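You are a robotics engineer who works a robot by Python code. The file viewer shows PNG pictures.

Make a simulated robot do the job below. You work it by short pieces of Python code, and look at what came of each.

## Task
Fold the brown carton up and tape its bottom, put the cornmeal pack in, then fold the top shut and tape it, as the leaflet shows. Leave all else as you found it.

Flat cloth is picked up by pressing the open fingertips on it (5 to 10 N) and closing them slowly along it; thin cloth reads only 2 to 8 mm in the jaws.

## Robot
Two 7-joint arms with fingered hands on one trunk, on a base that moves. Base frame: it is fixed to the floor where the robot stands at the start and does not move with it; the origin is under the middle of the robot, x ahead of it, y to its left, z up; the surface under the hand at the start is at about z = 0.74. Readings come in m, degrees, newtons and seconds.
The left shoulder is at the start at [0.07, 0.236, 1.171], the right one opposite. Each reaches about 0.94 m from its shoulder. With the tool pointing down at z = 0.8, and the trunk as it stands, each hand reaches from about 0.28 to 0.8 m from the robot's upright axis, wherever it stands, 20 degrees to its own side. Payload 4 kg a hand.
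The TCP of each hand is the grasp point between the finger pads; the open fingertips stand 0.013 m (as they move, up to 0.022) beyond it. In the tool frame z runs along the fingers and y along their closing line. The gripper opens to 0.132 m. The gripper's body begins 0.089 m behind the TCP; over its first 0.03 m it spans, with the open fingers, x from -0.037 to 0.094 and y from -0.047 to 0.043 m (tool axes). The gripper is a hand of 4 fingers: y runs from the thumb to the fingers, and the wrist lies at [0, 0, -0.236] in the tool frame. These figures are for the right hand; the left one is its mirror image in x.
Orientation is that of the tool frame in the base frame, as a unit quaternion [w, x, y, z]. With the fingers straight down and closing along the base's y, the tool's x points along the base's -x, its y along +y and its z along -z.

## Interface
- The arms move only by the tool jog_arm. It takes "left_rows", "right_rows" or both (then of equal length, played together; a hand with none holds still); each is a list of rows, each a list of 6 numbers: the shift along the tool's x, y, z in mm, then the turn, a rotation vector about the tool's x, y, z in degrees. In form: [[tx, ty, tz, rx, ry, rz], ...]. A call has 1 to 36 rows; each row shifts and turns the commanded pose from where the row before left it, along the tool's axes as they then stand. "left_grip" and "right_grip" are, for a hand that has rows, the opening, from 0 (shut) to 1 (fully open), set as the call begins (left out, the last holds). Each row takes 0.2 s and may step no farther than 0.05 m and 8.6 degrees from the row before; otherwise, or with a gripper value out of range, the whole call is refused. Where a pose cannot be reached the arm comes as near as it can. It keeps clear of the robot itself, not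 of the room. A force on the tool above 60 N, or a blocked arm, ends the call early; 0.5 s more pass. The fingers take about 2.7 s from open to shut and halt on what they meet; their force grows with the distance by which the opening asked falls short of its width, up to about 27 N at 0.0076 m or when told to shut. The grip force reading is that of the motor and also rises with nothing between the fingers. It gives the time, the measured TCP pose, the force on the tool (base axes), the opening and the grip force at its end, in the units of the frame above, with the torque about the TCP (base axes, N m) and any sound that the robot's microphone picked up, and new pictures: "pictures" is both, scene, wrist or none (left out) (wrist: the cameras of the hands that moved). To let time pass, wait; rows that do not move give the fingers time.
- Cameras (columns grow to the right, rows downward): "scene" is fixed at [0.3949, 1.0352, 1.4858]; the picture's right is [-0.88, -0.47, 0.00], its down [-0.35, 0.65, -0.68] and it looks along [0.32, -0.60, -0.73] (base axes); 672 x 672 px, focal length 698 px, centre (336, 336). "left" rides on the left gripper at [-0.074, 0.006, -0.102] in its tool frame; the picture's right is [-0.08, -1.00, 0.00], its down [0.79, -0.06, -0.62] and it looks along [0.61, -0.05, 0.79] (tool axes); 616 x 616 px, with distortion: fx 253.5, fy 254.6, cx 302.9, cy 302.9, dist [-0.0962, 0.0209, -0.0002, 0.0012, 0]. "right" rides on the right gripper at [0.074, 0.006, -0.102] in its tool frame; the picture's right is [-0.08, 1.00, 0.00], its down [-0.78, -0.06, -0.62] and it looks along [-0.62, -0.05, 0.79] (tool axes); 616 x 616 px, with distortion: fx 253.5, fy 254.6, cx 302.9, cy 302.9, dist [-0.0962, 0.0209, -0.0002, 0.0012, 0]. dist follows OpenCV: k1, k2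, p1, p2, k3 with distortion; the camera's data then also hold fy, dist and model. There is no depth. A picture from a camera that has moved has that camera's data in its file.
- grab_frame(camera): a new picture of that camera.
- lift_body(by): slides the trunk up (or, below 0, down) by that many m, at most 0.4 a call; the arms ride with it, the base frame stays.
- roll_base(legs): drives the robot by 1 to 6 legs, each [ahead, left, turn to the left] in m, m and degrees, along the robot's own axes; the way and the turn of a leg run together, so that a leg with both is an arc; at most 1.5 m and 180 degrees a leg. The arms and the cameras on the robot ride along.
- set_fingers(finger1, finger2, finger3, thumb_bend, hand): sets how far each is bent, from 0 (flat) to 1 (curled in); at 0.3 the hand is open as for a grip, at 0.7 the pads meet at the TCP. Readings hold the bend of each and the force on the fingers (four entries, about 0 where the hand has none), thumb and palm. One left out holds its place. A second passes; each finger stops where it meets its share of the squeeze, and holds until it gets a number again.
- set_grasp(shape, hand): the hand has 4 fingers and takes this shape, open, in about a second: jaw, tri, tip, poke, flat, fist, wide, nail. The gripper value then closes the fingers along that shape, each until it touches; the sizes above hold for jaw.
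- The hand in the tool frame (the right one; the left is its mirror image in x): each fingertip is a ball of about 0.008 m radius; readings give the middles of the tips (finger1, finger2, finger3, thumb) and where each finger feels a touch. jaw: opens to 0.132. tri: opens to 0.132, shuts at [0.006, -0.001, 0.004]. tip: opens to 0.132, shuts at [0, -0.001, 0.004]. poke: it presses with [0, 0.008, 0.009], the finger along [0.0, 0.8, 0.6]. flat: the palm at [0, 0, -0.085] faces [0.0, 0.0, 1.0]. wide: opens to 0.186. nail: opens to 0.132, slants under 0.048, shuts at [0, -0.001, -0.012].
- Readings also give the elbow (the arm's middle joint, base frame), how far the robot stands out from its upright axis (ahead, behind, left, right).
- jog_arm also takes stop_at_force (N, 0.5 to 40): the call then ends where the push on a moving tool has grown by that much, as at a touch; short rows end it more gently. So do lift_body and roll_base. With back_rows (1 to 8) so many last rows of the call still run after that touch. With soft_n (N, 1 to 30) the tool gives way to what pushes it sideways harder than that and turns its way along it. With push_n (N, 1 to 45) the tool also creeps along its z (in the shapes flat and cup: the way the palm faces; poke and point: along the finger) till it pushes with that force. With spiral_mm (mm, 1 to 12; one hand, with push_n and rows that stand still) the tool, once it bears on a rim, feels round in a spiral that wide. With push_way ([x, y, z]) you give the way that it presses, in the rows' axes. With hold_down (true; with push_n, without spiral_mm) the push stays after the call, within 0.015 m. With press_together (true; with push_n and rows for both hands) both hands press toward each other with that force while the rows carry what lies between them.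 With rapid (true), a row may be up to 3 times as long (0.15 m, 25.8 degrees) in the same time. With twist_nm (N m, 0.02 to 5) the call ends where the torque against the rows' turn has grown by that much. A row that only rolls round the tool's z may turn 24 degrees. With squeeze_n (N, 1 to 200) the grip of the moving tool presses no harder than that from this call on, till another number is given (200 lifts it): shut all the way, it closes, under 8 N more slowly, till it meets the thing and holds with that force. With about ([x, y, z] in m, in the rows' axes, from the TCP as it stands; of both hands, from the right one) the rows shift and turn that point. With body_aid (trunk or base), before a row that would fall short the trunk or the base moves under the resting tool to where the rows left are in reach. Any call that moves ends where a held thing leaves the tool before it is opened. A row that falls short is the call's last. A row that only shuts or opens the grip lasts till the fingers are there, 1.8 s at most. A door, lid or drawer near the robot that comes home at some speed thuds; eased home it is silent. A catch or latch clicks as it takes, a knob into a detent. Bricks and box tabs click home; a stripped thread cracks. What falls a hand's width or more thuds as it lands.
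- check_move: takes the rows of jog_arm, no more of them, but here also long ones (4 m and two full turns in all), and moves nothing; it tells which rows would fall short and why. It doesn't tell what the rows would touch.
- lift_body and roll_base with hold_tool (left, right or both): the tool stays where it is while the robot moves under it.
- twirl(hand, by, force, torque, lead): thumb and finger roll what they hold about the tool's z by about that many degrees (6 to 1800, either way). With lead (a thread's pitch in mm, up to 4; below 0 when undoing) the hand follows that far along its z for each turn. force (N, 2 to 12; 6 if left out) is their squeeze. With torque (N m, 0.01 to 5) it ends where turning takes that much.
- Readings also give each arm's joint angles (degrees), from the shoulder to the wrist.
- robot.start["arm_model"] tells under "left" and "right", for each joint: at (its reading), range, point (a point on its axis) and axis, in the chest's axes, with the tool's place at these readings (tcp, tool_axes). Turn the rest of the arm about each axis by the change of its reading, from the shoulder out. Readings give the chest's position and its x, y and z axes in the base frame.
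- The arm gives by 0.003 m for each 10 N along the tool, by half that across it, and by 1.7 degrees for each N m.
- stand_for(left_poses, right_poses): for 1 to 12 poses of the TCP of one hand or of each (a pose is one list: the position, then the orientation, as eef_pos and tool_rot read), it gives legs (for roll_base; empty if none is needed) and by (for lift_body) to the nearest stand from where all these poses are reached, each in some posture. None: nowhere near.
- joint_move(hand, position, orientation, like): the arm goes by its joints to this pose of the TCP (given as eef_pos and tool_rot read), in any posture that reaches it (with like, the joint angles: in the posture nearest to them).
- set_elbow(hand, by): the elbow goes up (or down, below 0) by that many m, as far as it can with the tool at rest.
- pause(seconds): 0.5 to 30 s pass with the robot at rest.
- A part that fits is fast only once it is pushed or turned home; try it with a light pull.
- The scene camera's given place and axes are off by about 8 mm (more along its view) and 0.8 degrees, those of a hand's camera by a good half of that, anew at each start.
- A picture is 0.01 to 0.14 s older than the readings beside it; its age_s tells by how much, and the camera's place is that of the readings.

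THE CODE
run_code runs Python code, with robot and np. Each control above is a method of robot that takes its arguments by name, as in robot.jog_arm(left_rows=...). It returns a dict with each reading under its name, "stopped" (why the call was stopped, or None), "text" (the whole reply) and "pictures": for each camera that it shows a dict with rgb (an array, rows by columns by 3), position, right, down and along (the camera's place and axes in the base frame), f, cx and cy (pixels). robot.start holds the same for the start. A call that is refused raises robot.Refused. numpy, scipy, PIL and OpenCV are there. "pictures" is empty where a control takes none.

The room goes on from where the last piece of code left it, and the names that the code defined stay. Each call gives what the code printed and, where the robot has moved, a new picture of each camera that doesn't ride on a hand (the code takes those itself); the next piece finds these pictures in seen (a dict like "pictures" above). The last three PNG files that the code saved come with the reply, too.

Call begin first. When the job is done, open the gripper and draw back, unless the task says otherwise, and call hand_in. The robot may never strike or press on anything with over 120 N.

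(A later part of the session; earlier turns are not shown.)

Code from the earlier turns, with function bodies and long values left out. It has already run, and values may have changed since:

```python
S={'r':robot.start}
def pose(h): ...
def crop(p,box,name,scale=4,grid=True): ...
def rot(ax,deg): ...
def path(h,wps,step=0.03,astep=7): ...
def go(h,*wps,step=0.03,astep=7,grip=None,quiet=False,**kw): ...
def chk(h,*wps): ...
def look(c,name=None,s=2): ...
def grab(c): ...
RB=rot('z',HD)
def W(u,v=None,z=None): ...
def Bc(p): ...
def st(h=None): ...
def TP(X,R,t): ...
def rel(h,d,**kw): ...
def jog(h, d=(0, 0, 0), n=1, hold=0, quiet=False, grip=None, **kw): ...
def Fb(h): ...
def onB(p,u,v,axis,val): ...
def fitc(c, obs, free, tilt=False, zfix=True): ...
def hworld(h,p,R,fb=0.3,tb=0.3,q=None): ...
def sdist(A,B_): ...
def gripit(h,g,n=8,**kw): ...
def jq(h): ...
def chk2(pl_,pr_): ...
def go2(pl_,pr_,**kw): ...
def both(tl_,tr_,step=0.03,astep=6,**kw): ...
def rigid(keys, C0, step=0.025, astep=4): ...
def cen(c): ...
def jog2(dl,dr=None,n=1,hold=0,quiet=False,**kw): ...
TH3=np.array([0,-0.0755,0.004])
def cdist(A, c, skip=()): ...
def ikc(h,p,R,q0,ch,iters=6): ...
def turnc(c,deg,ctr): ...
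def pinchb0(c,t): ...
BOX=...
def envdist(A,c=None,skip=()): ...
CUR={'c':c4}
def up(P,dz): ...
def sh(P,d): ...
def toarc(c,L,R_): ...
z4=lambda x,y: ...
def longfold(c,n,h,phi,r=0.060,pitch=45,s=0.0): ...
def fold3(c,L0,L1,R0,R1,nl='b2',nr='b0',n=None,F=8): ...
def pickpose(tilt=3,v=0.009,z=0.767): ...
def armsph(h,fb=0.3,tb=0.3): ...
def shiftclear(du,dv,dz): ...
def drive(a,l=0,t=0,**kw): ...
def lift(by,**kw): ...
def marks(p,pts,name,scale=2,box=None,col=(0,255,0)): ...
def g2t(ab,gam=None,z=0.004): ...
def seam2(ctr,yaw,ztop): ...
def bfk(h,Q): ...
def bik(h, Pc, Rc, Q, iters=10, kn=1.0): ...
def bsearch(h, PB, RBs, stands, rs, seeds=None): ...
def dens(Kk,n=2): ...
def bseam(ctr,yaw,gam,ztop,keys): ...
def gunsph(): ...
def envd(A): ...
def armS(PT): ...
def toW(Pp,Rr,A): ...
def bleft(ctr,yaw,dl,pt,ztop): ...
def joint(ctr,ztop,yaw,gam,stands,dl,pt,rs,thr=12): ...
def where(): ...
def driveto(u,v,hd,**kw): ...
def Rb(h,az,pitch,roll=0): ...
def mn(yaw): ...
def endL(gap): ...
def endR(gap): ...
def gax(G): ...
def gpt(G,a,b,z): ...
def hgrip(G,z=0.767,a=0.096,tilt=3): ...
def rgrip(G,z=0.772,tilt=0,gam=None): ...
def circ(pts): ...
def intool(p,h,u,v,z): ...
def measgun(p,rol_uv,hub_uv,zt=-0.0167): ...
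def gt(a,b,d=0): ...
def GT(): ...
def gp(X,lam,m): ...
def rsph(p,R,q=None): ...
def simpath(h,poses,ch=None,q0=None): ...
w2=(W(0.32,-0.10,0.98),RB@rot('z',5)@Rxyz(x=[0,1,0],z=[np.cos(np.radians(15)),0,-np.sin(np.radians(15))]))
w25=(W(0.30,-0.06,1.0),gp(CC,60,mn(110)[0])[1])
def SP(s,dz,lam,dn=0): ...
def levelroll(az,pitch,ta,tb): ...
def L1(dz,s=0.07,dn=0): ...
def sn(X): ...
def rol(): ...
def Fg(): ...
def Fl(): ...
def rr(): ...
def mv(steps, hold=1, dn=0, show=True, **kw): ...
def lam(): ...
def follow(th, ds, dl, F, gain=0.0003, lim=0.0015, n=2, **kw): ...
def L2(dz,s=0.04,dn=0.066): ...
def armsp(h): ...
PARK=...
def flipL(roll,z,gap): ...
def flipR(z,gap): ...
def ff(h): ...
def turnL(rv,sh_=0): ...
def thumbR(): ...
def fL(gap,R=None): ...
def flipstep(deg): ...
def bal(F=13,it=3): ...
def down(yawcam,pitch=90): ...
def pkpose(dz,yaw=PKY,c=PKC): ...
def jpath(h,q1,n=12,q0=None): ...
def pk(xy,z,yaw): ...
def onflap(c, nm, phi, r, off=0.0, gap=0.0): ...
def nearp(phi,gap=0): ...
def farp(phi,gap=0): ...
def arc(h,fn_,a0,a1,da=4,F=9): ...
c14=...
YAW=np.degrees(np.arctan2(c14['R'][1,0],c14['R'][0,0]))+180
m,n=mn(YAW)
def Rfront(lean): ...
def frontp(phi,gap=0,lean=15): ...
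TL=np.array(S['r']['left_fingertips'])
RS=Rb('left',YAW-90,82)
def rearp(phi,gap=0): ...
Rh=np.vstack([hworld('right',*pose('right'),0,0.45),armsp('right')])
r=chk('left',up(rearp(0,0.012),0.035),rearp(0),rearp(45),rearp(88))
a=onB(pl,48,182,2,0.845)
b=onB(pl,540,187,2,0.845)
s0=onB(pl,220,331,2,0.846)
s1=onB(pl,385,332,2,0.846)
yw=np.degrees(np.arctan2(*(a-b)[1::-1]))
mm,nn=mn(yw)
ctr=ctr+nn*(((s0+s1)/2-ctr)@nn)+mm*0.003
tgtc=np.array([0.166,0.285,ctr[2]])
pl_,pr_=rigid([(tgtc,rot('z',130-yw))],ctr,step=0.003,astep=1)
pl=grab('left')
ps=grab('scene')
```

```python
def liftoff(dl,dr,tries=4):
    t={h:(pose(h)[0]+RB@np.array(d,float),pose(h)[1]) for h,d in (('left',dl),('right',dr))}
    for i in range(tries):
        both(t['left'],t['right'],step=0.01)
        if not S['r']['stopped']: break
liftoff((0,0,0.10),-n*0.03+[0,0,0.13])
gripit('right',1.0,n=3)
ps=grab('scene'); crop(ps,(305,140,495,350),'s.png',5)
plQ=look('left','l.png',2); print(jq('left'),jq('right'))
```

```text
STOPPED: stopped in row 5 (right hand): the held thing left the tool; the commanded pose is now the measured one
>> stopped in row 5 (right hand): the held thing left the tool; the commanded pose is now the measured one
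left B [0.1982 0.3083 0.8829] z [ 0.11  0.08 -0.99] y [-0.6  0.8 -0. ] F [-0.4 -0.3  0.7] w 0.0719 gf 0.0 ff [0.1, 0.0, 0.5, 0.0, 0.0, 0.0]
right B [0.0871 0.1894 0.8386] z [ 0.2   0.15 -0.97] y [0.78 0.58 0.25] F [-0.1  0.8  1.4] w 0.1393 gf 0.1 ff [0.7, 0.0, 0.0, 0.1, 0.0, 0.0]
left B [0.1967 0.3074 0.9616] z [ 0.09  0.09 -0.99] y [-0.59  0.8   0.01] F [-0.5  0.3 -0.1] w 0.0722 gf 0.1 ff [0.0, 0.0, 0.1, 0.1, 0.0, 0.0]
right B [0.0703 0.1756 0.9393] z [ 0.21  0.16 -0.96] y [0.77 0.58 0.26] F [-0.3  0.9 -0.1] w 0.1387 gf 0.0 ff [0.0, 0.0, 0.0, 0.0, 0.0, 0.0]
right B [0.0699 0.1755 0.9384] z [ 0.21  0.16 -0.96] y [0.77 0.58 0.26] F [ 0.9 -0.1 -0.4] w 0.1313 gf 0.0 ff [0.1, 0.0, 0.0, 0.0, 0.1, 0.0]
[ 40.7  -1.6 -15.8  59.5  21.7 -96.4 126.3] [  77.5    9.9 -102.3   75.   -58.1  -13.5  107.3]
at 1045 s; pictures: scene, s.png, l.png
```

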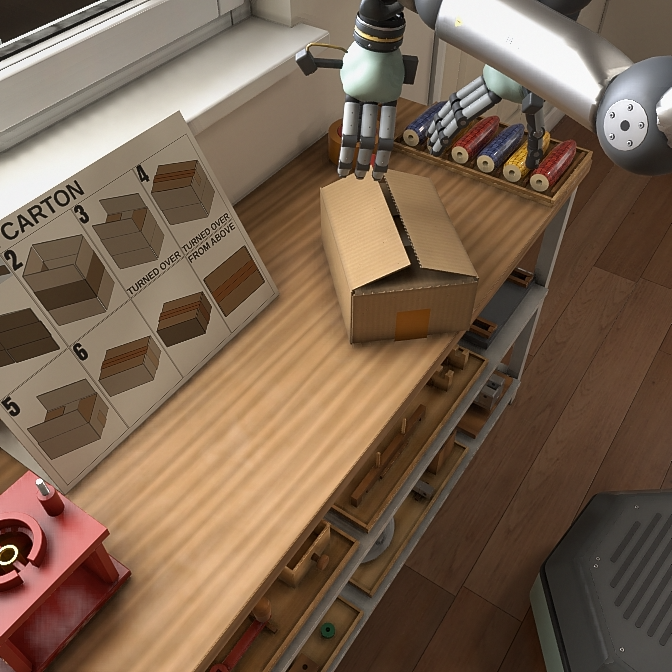

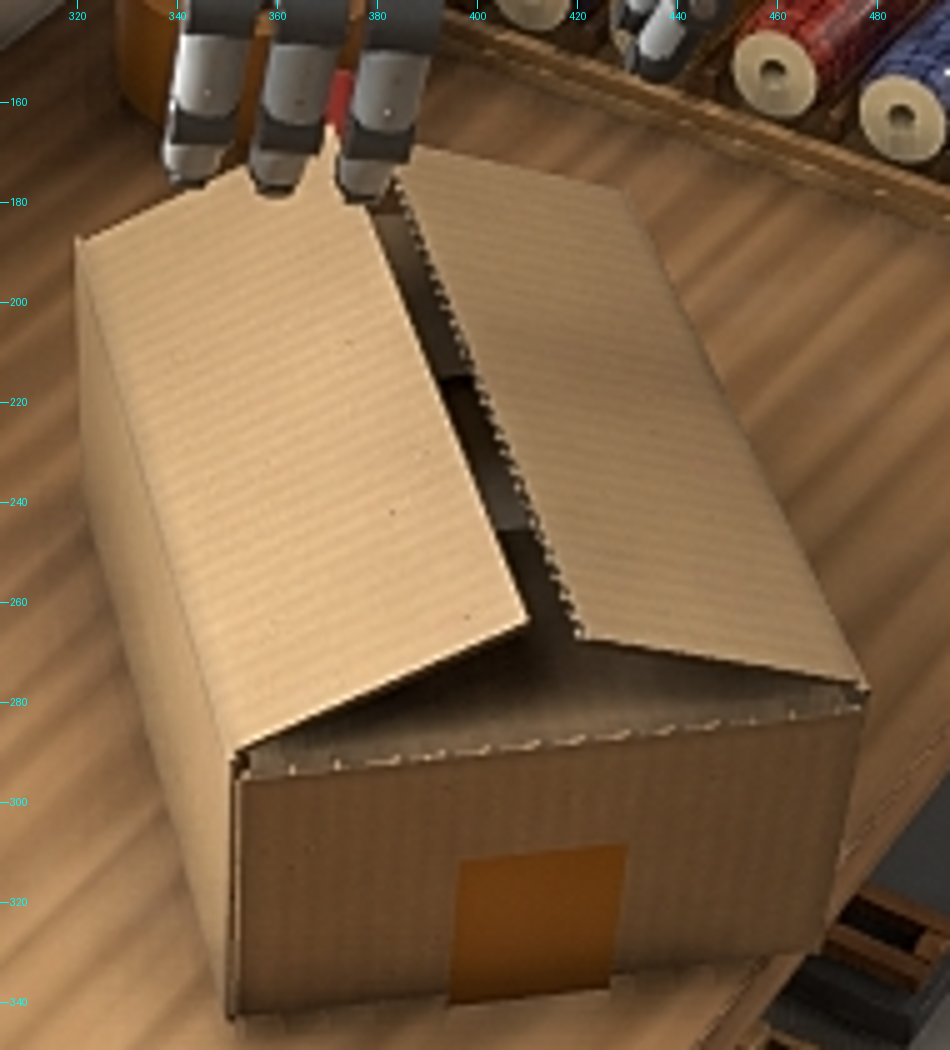

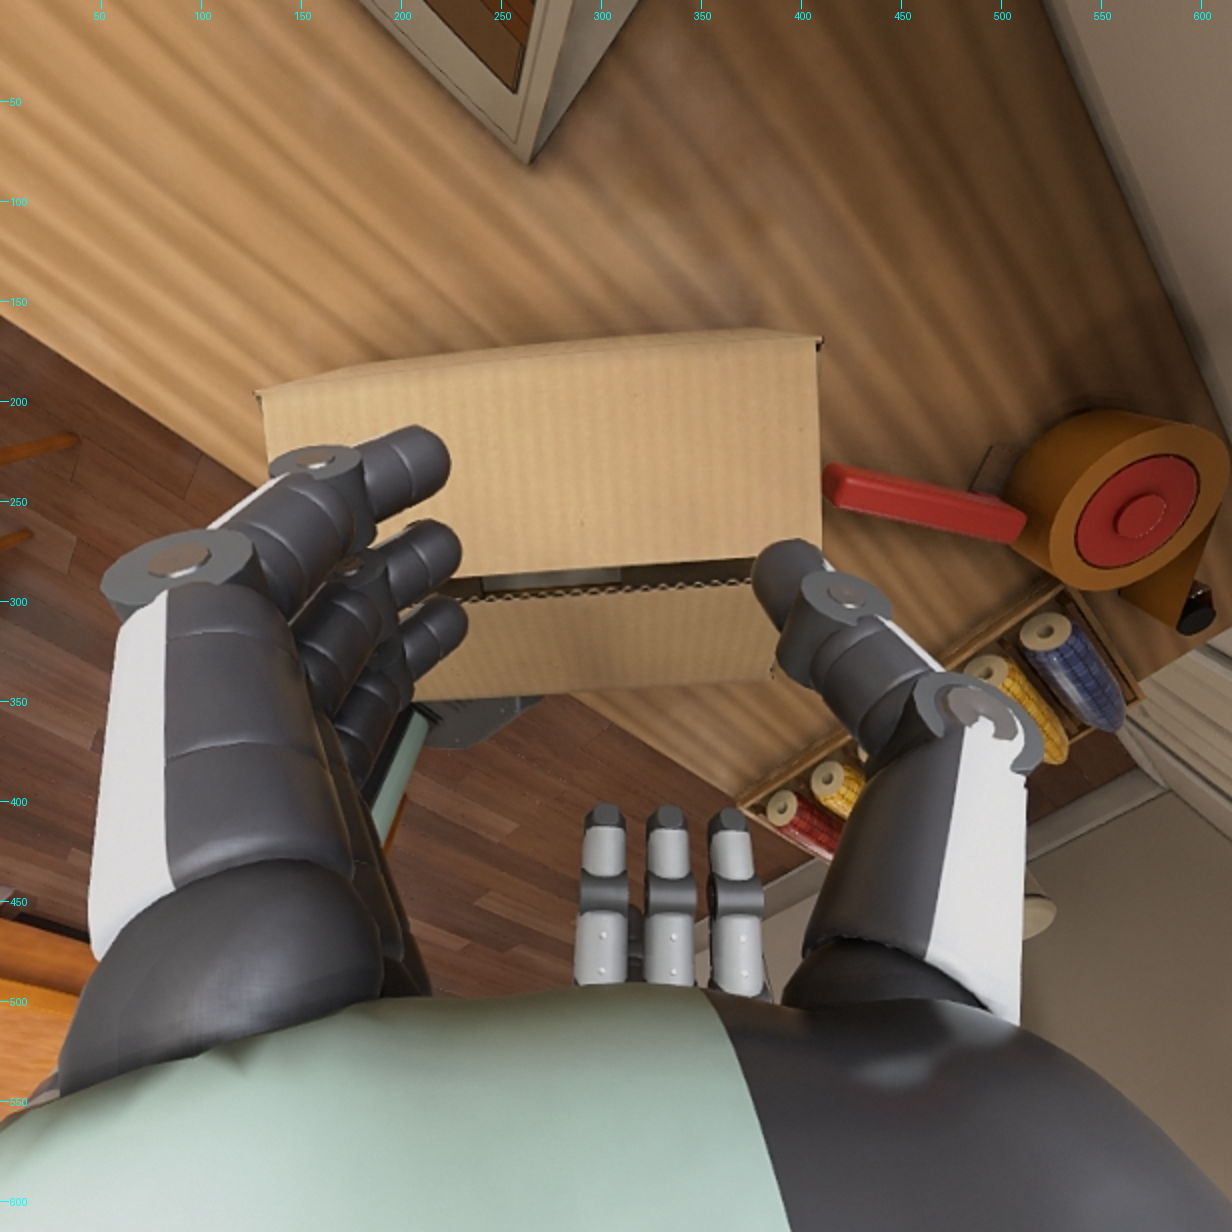

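```python
c15=dict(c14,b0=68,b2=68,b1=90,b3=90); c15=turnc(c15,135.4-YAW,(0.1425,0.2971)); CUR['c']=c15
def predrive(P_,u,v,hd):
    u0,v0,h0=where(); Q=rot('z',h0-hd); X=Bc(P_[0]); return (W(np.array([u0,v0,0])+Q@(X-[u,v,0])),RB@Q@RB.T@P_[1])
R0=PARK[1]
tr_=predrive((W(0.31,-0.03,0.99),R0),-0.337,0.273,3.1); tl_=predrive((W(0.12,0.62,1.03),Rb('left',-55,35)),-0.337,0.273,3.1)
print(Bc(tr_[0]),Bc(tl_[0]))
r=chk('right',tr_)
if 'every row' in r['text']: go('right',tr_); print(jq('right'))
q1,e=ikc('left',*tl_,np.array([-7,55,15,110,-60,14,130.]),None,10); print(q1.round(),e)
jp=jpath('left',q1,10); Rh=hworld('right',*pose('right'),0.3,0.3,jq('right'))
for p_,R_,q in jp: print(Bc(p_).round(3),(RB.T@R_)[:,2].round(2),q.round(),envdist(hworld('left',p_,R_,0.45,0.45,q),c15,('pack',)),sdist(hworld('left',p_,R_,0.45,0.45,q),Rh)[0])
r=chk('left',*[x[:2] for x in jp])
```

```text
base at [-0.516  0.221] hd -8.0 chest z 1.4106
base at [-0.516  0.221] hd -8.0 chest z 1.4106
[ 0.0605 -0.201   0.99  ] [-0.0012  0.4734  1.03  ]
3 rows: every row is in reach
right fingertips at the last pose, as now bent (base frame): [[0.632, -0.204, 0.985], [0.626, -0.226, 0.985], [0.62, -0.248, 0.985], [0.481, -0.189, 0.984]]
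right B [ 0.0595 -0.2024  0.9882] z [ 0.01  0.01 -1.  ] y [ 0.99 -0.13  0.01] F [1.  0.2 0.4] w 0.1313 gf 0.1 ff [0.1, 0.0, 0.1, 0.1, 0.0, 0.0]
[  85.4   37.7 -103.2   63.6  -73.3    3.7  116.3]
[-20.  68.   5. 106. -45.  19. 130.] 8.312063882767638e-05
[0.224 0.388 0.933] [ 0.27  0.16 -0.95] [ 35.   5. -14.  64.  15. -85. 127.] (0.07, 'b2', 18) 0.409
[0.242 0.463 0.922] [ 0.43  0.21 -0.88] [ 28.  12. -12.  69.   8. -73. 127.] (0.074, 'leaflet', 27) 0.474
[0.25  0.525 0.926] [ 0.58  0.23 -0.78] [ 22.  19. -10.  74.   1. -62. 128.] (0.072, 'leaflet', 27) 0.529
[0.25  0.568 0.941] [ 0.71  0.19 -0.68] [ 16.  26.  -7.  78.  -5. -50. 128.] (0.085, 'leaflet', 27) 0.579
[0.241 0.589 0.962] [ 0.8   0.1  -0.59] [ 10.  33.  -5.  83. -12. -39. 128.] (0.109, 'leaflet', 27) 0.622
[0.221 0.589 0.983] [ 0.85 -0.05 -0.53] [  4.  40.  -3.  88. -18. -27. 129.] (0.137, 'leaflet', 0) 0.639
[0.188 0.57  1.001] [ 0.83 -0.24 -0.5 ] [ -2.  47.  -1.  92. -25. -15. 129.] (0.166, 'leaflet', 18) 0.626
[0.14  0.54  1.013] [ 0.74 -0.43 -0.51] [ -8.  54.   1.  97. -32.  -4. 129.] (0.157, 'b2', 27) 0.6
[0.077 0.505 1.021] [ 0.57 -0.61 -0.55] [-14.  61.   3. 102. -38.   8. 129.] (0.155, 'b2', 27) 0.572
[-0.001  0.473  1.03 ] [ 0.33 -0.75 -0.57] [-20.  68.   5. 106. -45.  19. 130.] (0.169, 'b2', 18) 0.561
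10 rows: every row is in reach
left fingertips at the last pose, as now bent (base frame): [[0.619, 0.47, 1.046], [0.615, 0.482, 1.027], [0.611, 0.495, 1.008], [0.529, 0.457, 1.028]]
at 1049 s; pictures: scene
```

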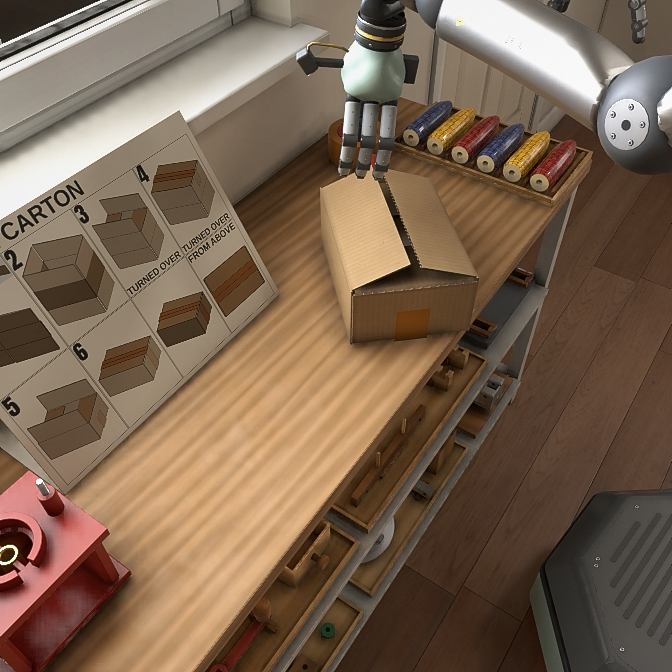

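```python
BOX.pop('pack',None)
go('left',*[x[:2] for x in jp],step=0.03,astep=7); print(jq('left'))
driveto(-0.337,0.273,3.1); lift(-0.09); st()
gripit('left',0.75,n=3); TL=np.array(S['r']['left_fingertips'])
m,n=mn(135.4); CC=np.array([0.1425,0.2971,0.846])
Rl=Rb('left',-47.1+5.2,25); print('advance',((TL@(RB.T@Rl).T)@(-mn(132.9)[0])).round(4))
def endL(gap,dz=0): return TP(np.r_[(CC+m*(0.124+0.008+gap))[:2],0.802+dz],Rl,(TL[0]+TL[3])/2)
wl=[endL(0.08,0.08),endL(0.04),endL(0.008)]
ps_=path('left',wl,0.04,10)
print([(envdist(hworld('left',p_,R_,0.4,0.4,q),c15)[0],round(mg)) for (p_,R_),(q,mg) in zip(ps_,simpath('left',ps_))])
r=chk('left',*wl)
if 'every row' in r['text']:
    go('left',*wl[:2]); go('left',endL(-0.002),step=0.005,stop_at_force=6)
    p0,R0_=pose('left'); Q=RB@rot('z',-5.4)@RB.T; tg=np.array([0.166,0.285,0.846])
    go('left',(W(tg)+Q@(p0-W(CC)),Q@R0_),step=0.003,astep=1,stop_at_force=12)
    jog('left',mn(130)[0]*0.03,n=3,hold=1)
ps=grab('scene'); crop(ps,(305,140,495,350),'s.png',5)
```

```text
left B [-0.0005  0.4768  1.0302] z [ 0.33 -0.75 -0.57] y [ 0.92  0.4  -0.  ] F [ 0.3  0.8 -0.2] w 0.0723 gf 0.1 ff [0.0, 0.1, 0.0, 0.1, 0.0, 0.0]
  off by 0.0036 0.4
[-12.7  51.3  16.3 103.4 -69.   10.3 120.6]
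base at [-0.516  0.221] hd -8.0 chest z 1.4097
base [-0.3349  0.2736  0.    ] -3.4
base at [-0.335  0.274] hd 3.2 chest z 1.4109
chest [-0.3325  0.2729  1.3221]
left B [0.1188 0.6231 0.94  ] z [ 0.47 -0.68 -0.57] y [ 0.82  0.57 -0.  ] F [-0.3 -0.  -1. ] w 0.0723 gf 0.1 ff [0.0, 0.0, 0.1, 0.0, 0.0, 0.1]
right B [ 0.3104 -0.03    0.8995] z [ 0.01  0.   -1.  ] y [1.   0.06 0.01] F [ 0.2 -0.8  0.2] w 0.1313 gf 0.0 ff [0.0, 0.1, 0.0, 0.1, 0.0, 0.0]
left B [0.1201 0.6253 0.9386] z [ 0.47 -0.68 -0.57] y [ 0.82  0.57 -0.  ] F [0.1 0.5 0.2] w 0.0969 gf 0.0 ff [0.0, 0.0, 0.0, 0.1, 0.1, 0.0]
advance [ 0.0089  0.0005 -0.0088  0.0089]
[(0.1, 28), (0.131, 29), (0.117, 24), (0.099, 21), (0.09, 19), (0.084, 18), (0.067, 22), (0.049, 26), (0.022, 30), (0.008, 35)]
4 rows: every row is in reach
left fingertips at the last pose, as now bent (base frame): [[0.652, 0.421, 0.812], [0.647, 0.428, 0.791], [0.64, 0.435, 0.77], [0.558, 0.352, 0.792]]
left B [0.0147 0.4237 0.7938] z [ 0.67 -0.6  -0.43] y [ 0.67  0.74 -0.  ] F [ 0.3  0.2 -0.4] w 0.0969 gf 0.0 ff [0.0, 0.1, 0.0, 0.1, 0.1, 0.0]
left B [0.0424 0.3965 0.794 ] z [ 0.68 -0.61 -0.42] y [0.67 0.74 0.  ] F [-2.1  2.1 -0.6] w 0.0969 gf 0.1 ff [1.0, 0.1, 0.0, 0.1, 2.2, 0.0]
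left B [0.0747 0.3921 0.7937] z [ 0.62 -0.66 -0.43] y [0.73 0.68 0.  ] F [-1.4  1.9  0.7] w 0.0996 gf 0.0 ff [2.1, 0.0, 0.0, 0.0, 0.0, 0.1]
left B [0.0563 0.4148 0.7935] z [ 0.61 -0.67 -0.42] y [0.74 0.68 0.  ] F [ 0.3 -0.1 -0.2] w 0.0996 gf 0.0 ff [0.0, 0.0, 0.0, 0.0, 0.0, 0.0]
at 1069 s; pictures: scene, s.png
```

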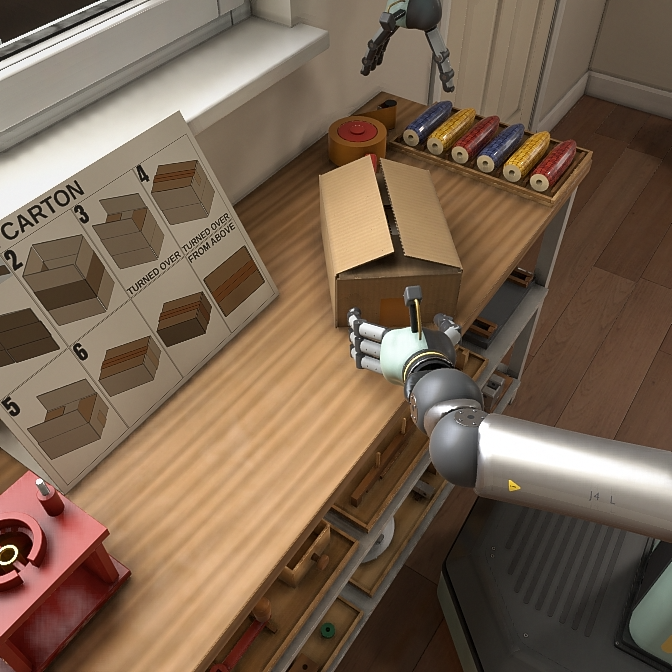

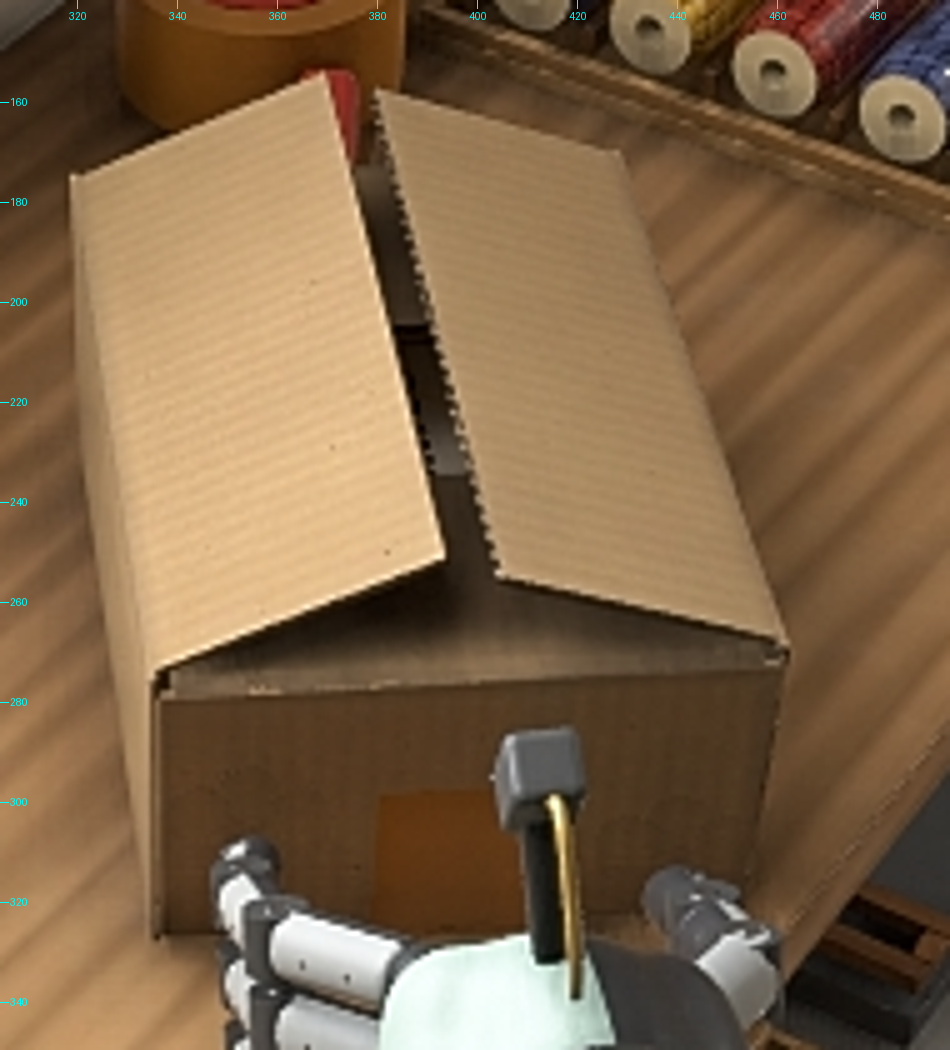

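```python
c16=fitc(turnc(c15,-4.5,(0.165,0.28)),[(ps,'bc2',319,175),(ps,'bc3',335.5,275),(ps,'bc0',462,269),(ps,'bc1',428.5,170),(ps,'b2e0',369.5,154),(ps,'b2e1',393.5,251),(ps,'b0e1',380,157.5),(ps,'b0e0',404,254.5),(ps,'tc3',336,327)],['b0','b2']); c16['o']=c16['o']+[-0.003,0.003,0]; CUR['c']=c16; print(cen(c16))
m,n=mn(131)
go('left',(W(0.06,0.44,0.90),Rb('left',-52,35)),(W(0.11,0.50,1.0),Rb('left',-55,40)))
lift(-0.04)
wl=[sh(PARK,(-0.02,-0.018,0.05)),sh(PARK,(-0.003,-0.002,0.03)),sh(PARK,(0,0,0))]
r=chk('right',*wl)
if 'every row' in r['text']:
    go('right',wl[0],step=0.02); pr=look('right','r0.png',1)
    go('right',*wl[1:],step=0.008,stop_at_force=5); print(jq('right'),S['r'].get('right_touch'))
pr=look('right','r.png',1)
```

```text
res [2.6 0.5 1.7 1.8 0.5 0.2 0.7 1.4 0.2]
o [0.0188 0.3166 0.742 ] x [ 0.6508 -0.7592 -0.0002] z [ 0.0001 -0.0001  1.    ] {'b0': 69.0736, 'b2': 67.4196}
[0.1628 0.2801 0.7935]
left B [0.11   0.5018 0.9992] z [ 0.45 -0.63 -0.64] y [0.82 0.58 0.  ] F [ 0.7 -0.2  0.2] w 0.0995 gf 0.0 ff [0.0, 0.0, 0.0, 0.1, 0.0, 0.0]
chest [-0.3324  0.2724  1.2796]
3 rows: every row is in reach
right fingertips at the last pose, as now bent (base frame): [[0.971, 0.0, 0.774], [0.969, -0.023, 0.774], [0.968, -0.046, 0.774], [0.82, -0.015, 0.775]]
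right B [0.3583 0.0079 0.8284] z [ 0.01  0.   -1.  ] y [1.   0.06 0.01] F [-0.1  0.2  0.2] w 0.1314 gf 0.1 ff [0.0, 0.1, 0.0, 0.0, 0.0, 0.0]
right B [0.377  0.0237 0.781 ] z [-0.01 -0.   -1.  ] y [ 1.    0.05 -0.01] F [0.1 0.2 0.7] w 0.1314 gf 0.1 ff [0.1, 0.0, 0.0, 0.0, 0.0, 0.0]
[  76.8    4.9 -143.1   16.   -52.6   44.3  123.3] None
at 1078 s; pictures: scene, r0.png, r.png
```

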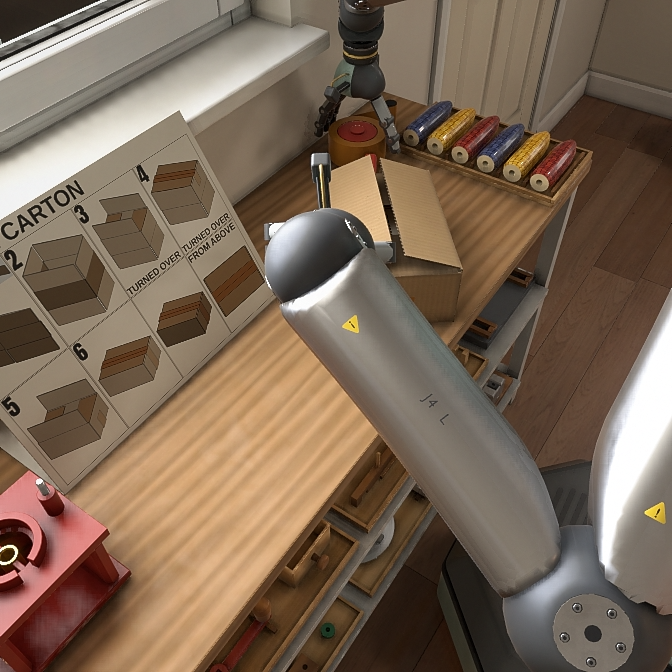

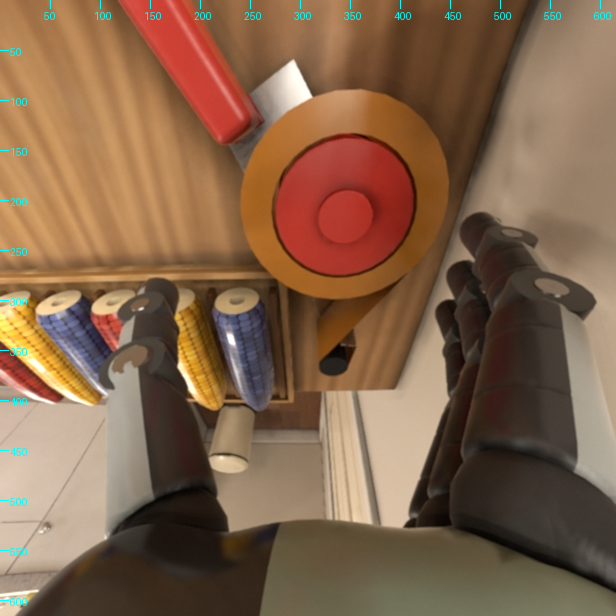

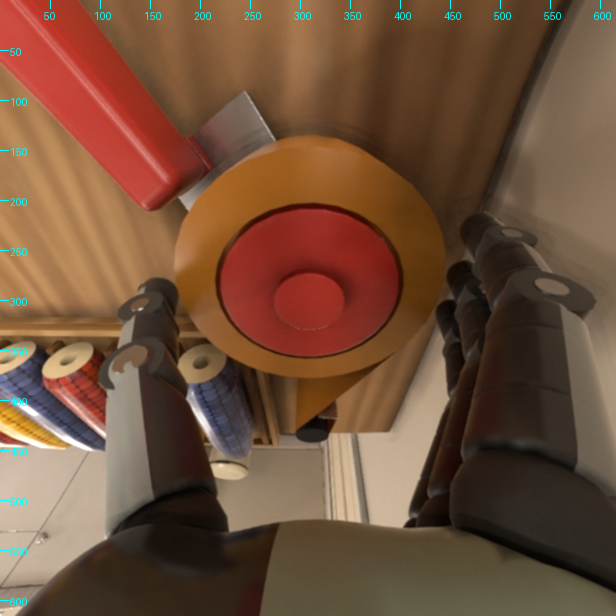

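```python
jog('right',(0.0005,0.0025,-0.001),hold=2,quiet=True)
gripit('right',0,n=5); print(S['r']['right_fingertips'],S['r'].get('right_touch'))
PARK2=pose('right'); R0=PARK2[1]
rel('right',(-0.003,-0.002,0.03),step=0.008)
prE2=look('right','r.png',2)
go('right',(W(0.36,-0.02,0.83),R0),(W(0.345,-0.05,0.845),R0),step=0.015)
lift(0.125); driveto(-0.405,0.275,4); st(); print(jq('right'),jq('left'))
YAW=130.6; m,n=mn(YAW); CC=np.array([0.1628,0.2801,0.846])
w3=SP(-0.20,0.055,15,dn=-0.06)
ps_=path('right',[w2,w25,w3],0.05,14)
for (p_,R_),(q,mg) in zip(ps_,simpath('right',ps_)): print(Bc(p_).round(3),q.round(),round(mg),envdist(rsph(p_,R_,q),c16))
r=chk('right',w2,w25,w3)
```

```text
right B [0.3771 0.027  0.7797] z [-0.01 -0.   -1.  ] y [ 1.    0.05 -0.01] F [-1.2  0.6  0.7] w 0.0946 gf 26.6 ff [9.9, 8.2, 9.3, 0.0, 28.2, 0.0]
[[0.0229, 0.0553, 0.0053], [-0.0001, 0.0585, 0.0063], [-0.0229, 0.0507, 0.0053], [0.0, -0.0594, 0.0047]] [[0.0212, 0.0499, 0.0049], [-0.0003, 0.0531, 0.0052], [-0.0212, 0.047, 0.0048], [-0.0001, -0.0531, 0.002]]
right B [0.3748 0.0245 0.8101] z [-0.01 -0.   -1.  ] y [ 1.    0.05 -0.01] F [ 0.4 -0.2 -3.8] w 0.0945 gf 27.3 ff [10.2, 8.6, 9.6, 0.0, 27.4, 0.1]
right B [ 0.3438 -0.0492  0.843 ] z [-0.01 -0.   -1.  ] y [ 1.    0.05 -0.01] F [ 0.2 -0.2 -3.6] w 0.0945 gf 26.7 ff [10.1, 8.5, 9.6, 0.0, 27.4, 0.0]
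chest [-0.3304  0.2733  1.4039]
base at [-0.335  0.274] hd 3.2 chest z 1.4039
base [-0.4064  0.2776  0.    ] -2.9
base at [-0.406  0.278] hd 3.7 chest z 1.4044
left B [0.0357 0.5082 1.0851] z [ 0.45 -0.62 -0.64] y [0.81 0.58 0.  ] F [ 0.   0.8 -0.1] w 0.0995 gf 0.1 ff [0.0, 0.0, 0.0, 0.0, 0.0, 0.1]
right B [ 0.2764 -0.04    0.9714] z [-0.  0. -1.] y [ 1.    0.07 -0.  ] F [-0.1 -0.6 -4.4] w 0.0944 gf 27.0 ff [10.2, 8.5, 9.7, 0.0, 27.5, 0.1]
[  89.2   28.4 -121.5   48.4  -64.6   20.   114.8] [ -5.   49.9   8.4 127.7 -70.4  -6.6 146.4]
[ 0.284 -0.05   0.973] [  88.   42. -112.   67.  -56.    2.  118.] 28 (0.085, 'w1', 56)
[ 0.291 -0.06   0.974] [  83.   52. -106.   79.  -45.  -12.  115.] 39 (0.075, 'w1', 56)
[ 0.298 -0.07   0.976] [  75.   59. -102.   87.  -30.  -21.  108.] 45 (0.075, 'w0', 56)
[ 0.305 -0.08   0.977] [ 66.  63. -99.  90.  -9. -25.  97.] 48 (0.088, 'b1', 56)
[ 0.313 -0.09   0.979] [ 56.  63. -98.  88.  14. -23.  87.] 49 (0.094, 'tray', 55)
[ 0.32 -0.1   0.98] [ 47.  59. -95.  79.  34. -17.  80.] 50 (0.087, 'tray', 55)
[ 0.316 -0.092  0.984] [ 42.  59. -89.  79.  34. -11.  90.] 50 (0.101, 'wall', 63)
[ 0.312 -0.084  0.988] [ 37.  59. -83.  78.  34.  -4.  99.] 50 (0.103, 'wall', 63)
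[ 0.308 -0.076  0.992] [ 33.  58. -77.  76.  35.   2. 108.] 49 (0.105, 'wall', 63)
[ 0.304 -0.068  0.996] [ 28.  56. -71.  74.  36.   8. 117.] 48 (0.104, 'tray', 63)
[ 0.3  -0.06  1.  ] [ 23.  53. -64.  72.  37.  14. 126.] 46 (0.097, 'tray', 63)
[ 0.291 -0.03   1.004] [ 21.  54. -59.  77.  30.  16. 133.] 39 (0.092, 'tray', 63)
[ 0.281 -0.001  1.008] [ 18.  53. -53.  79.  23.  20. 140.] 32 (0.091, 'tray', 64)
[0.272 0.029 1.012] [ 15.  51. -47.  81.  14.  23. 146.] 26 (0.094, 'sill', 59)
[0.262 0.059 1.016] [ 12.  47. -38.  81.   4.  28. 150.] 22 (0.082, 'b0', 63)
9 rows: every row is in reach
right fingertips at the last pose, as now bent (base frame): [[0.823, -0.018, 1.023], [0.823, -0.015, 1.0], [0.816, -0.006, 0.979], [0.758, 0.078, 1.028]]
at 1089 s; pictures: scene, r.png
```

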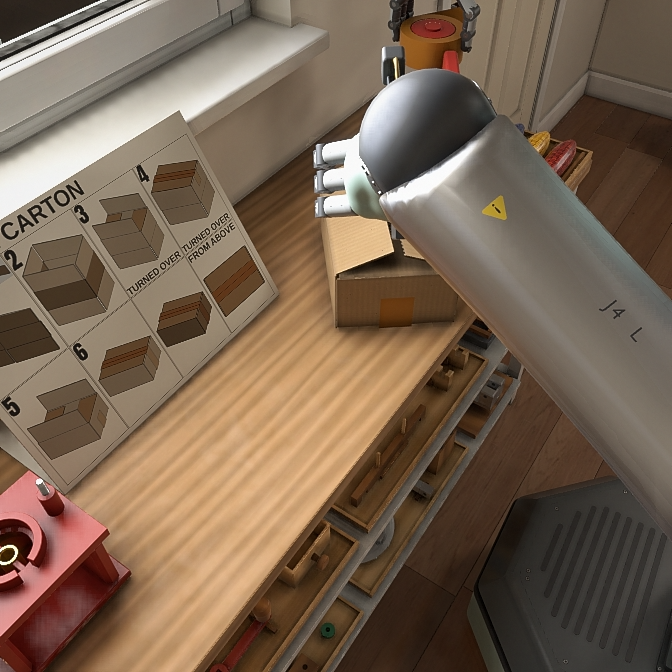

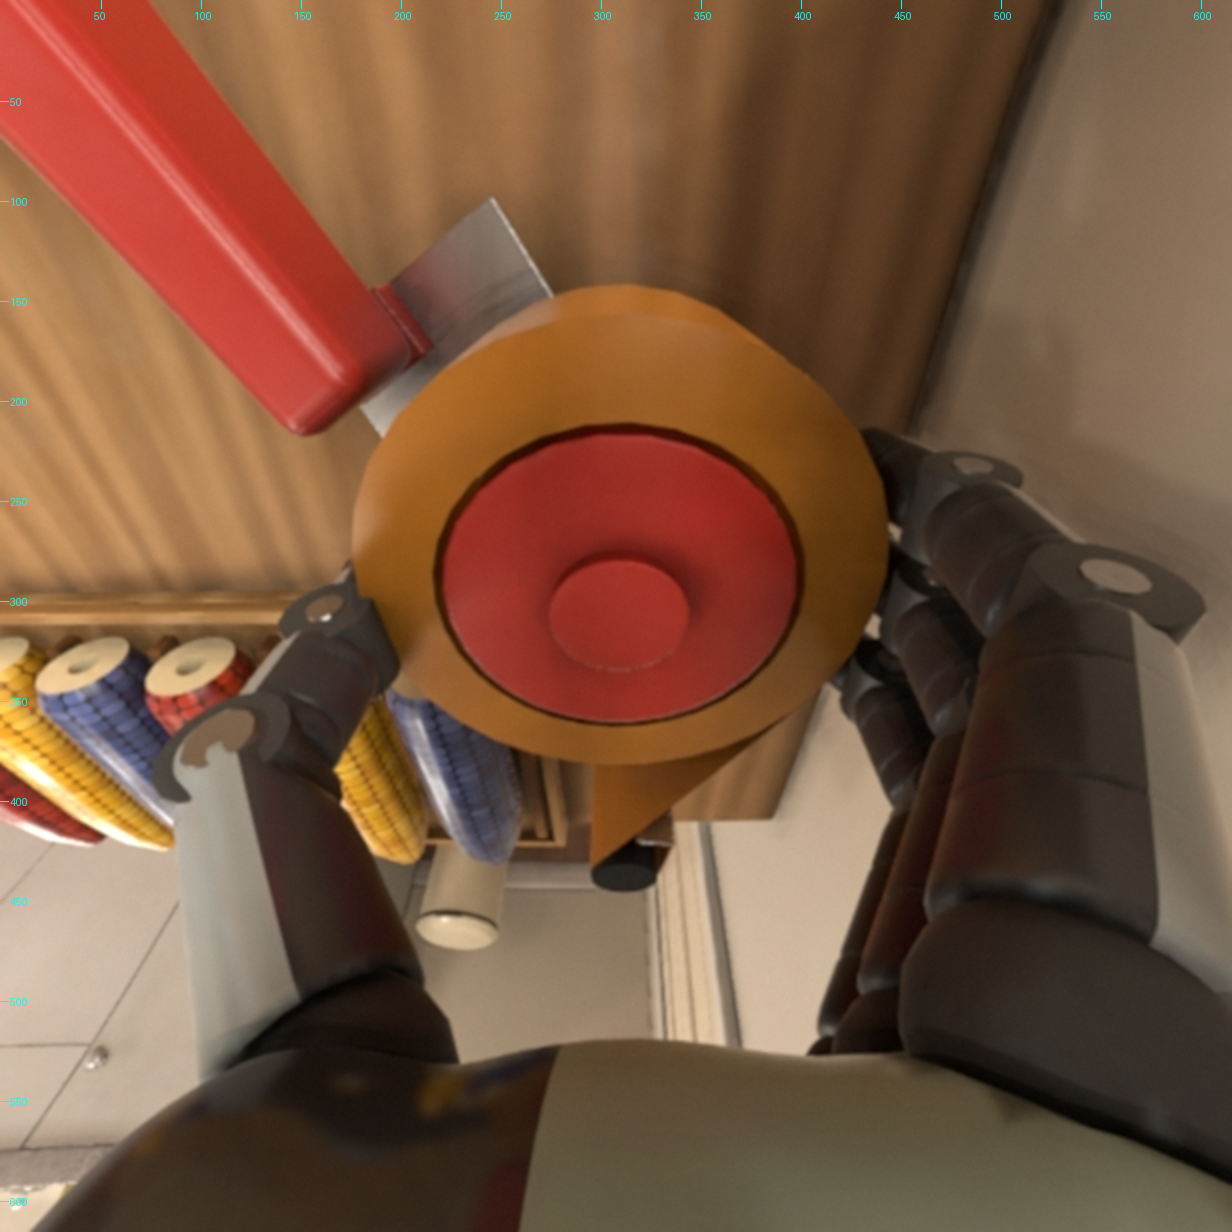

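```python
import inspect
ps_=look('scene'); pl_=look('left'); pr_=look('right')
st()
print(CC,YAW,m,n, TL, TH3, BOX)
```

```text
left B [0.0357 0.5082 1.0851] z [ 0.45 -0.62 -0.64] y [0.81 0.58 0.  ] F [ 0.   0.8 -0.1] w 0.0995 gf 0.1 ff [0.0, 0.0, 0.0, 0.0, 0.0, 0.1]
right B [ 0.2764 -0.04    0.9714] z [-0.  0. -1.] y [ 1.    0.07 -0.  ] F [-0.1 -0.6 -4.4] w 0.0944 gf 27.0 ff [10.2, 8.5, 9.7, 0.0, 27.5, 0.1]
[0.1628 0.2801 0.846 ] 130.6 [-0.6508  0.7593  0.    ] [0.7593 0.6508 0.    ] [[-0.0229  0.0572  0.0049]
 [-0.0003  0.0566  0.0061]
 [ 0.0222  0.0574  0.0064]
 [-0.0003 -0.0592  0.0038]] [ 0.     -0.0755  0.004 ] {'bench': ([0, -0.21, 0.0], [0.47, 1.2, 0.74]), 'wall': ([0.47, -2, 0], [1, 2, 3]), 'sill': ([0.416, 0.05, 0.94], [0.5, 1.5, 0.99]), 'tray': ([0, -0.21, 0.7], [0.345, -0.026, 0.79]), 'mill': ([0.03, 0.88, 0.7], [0.3, 1.2, 1.0])}
at 1089 s; pictures: scene.png, left.png, right.png
```

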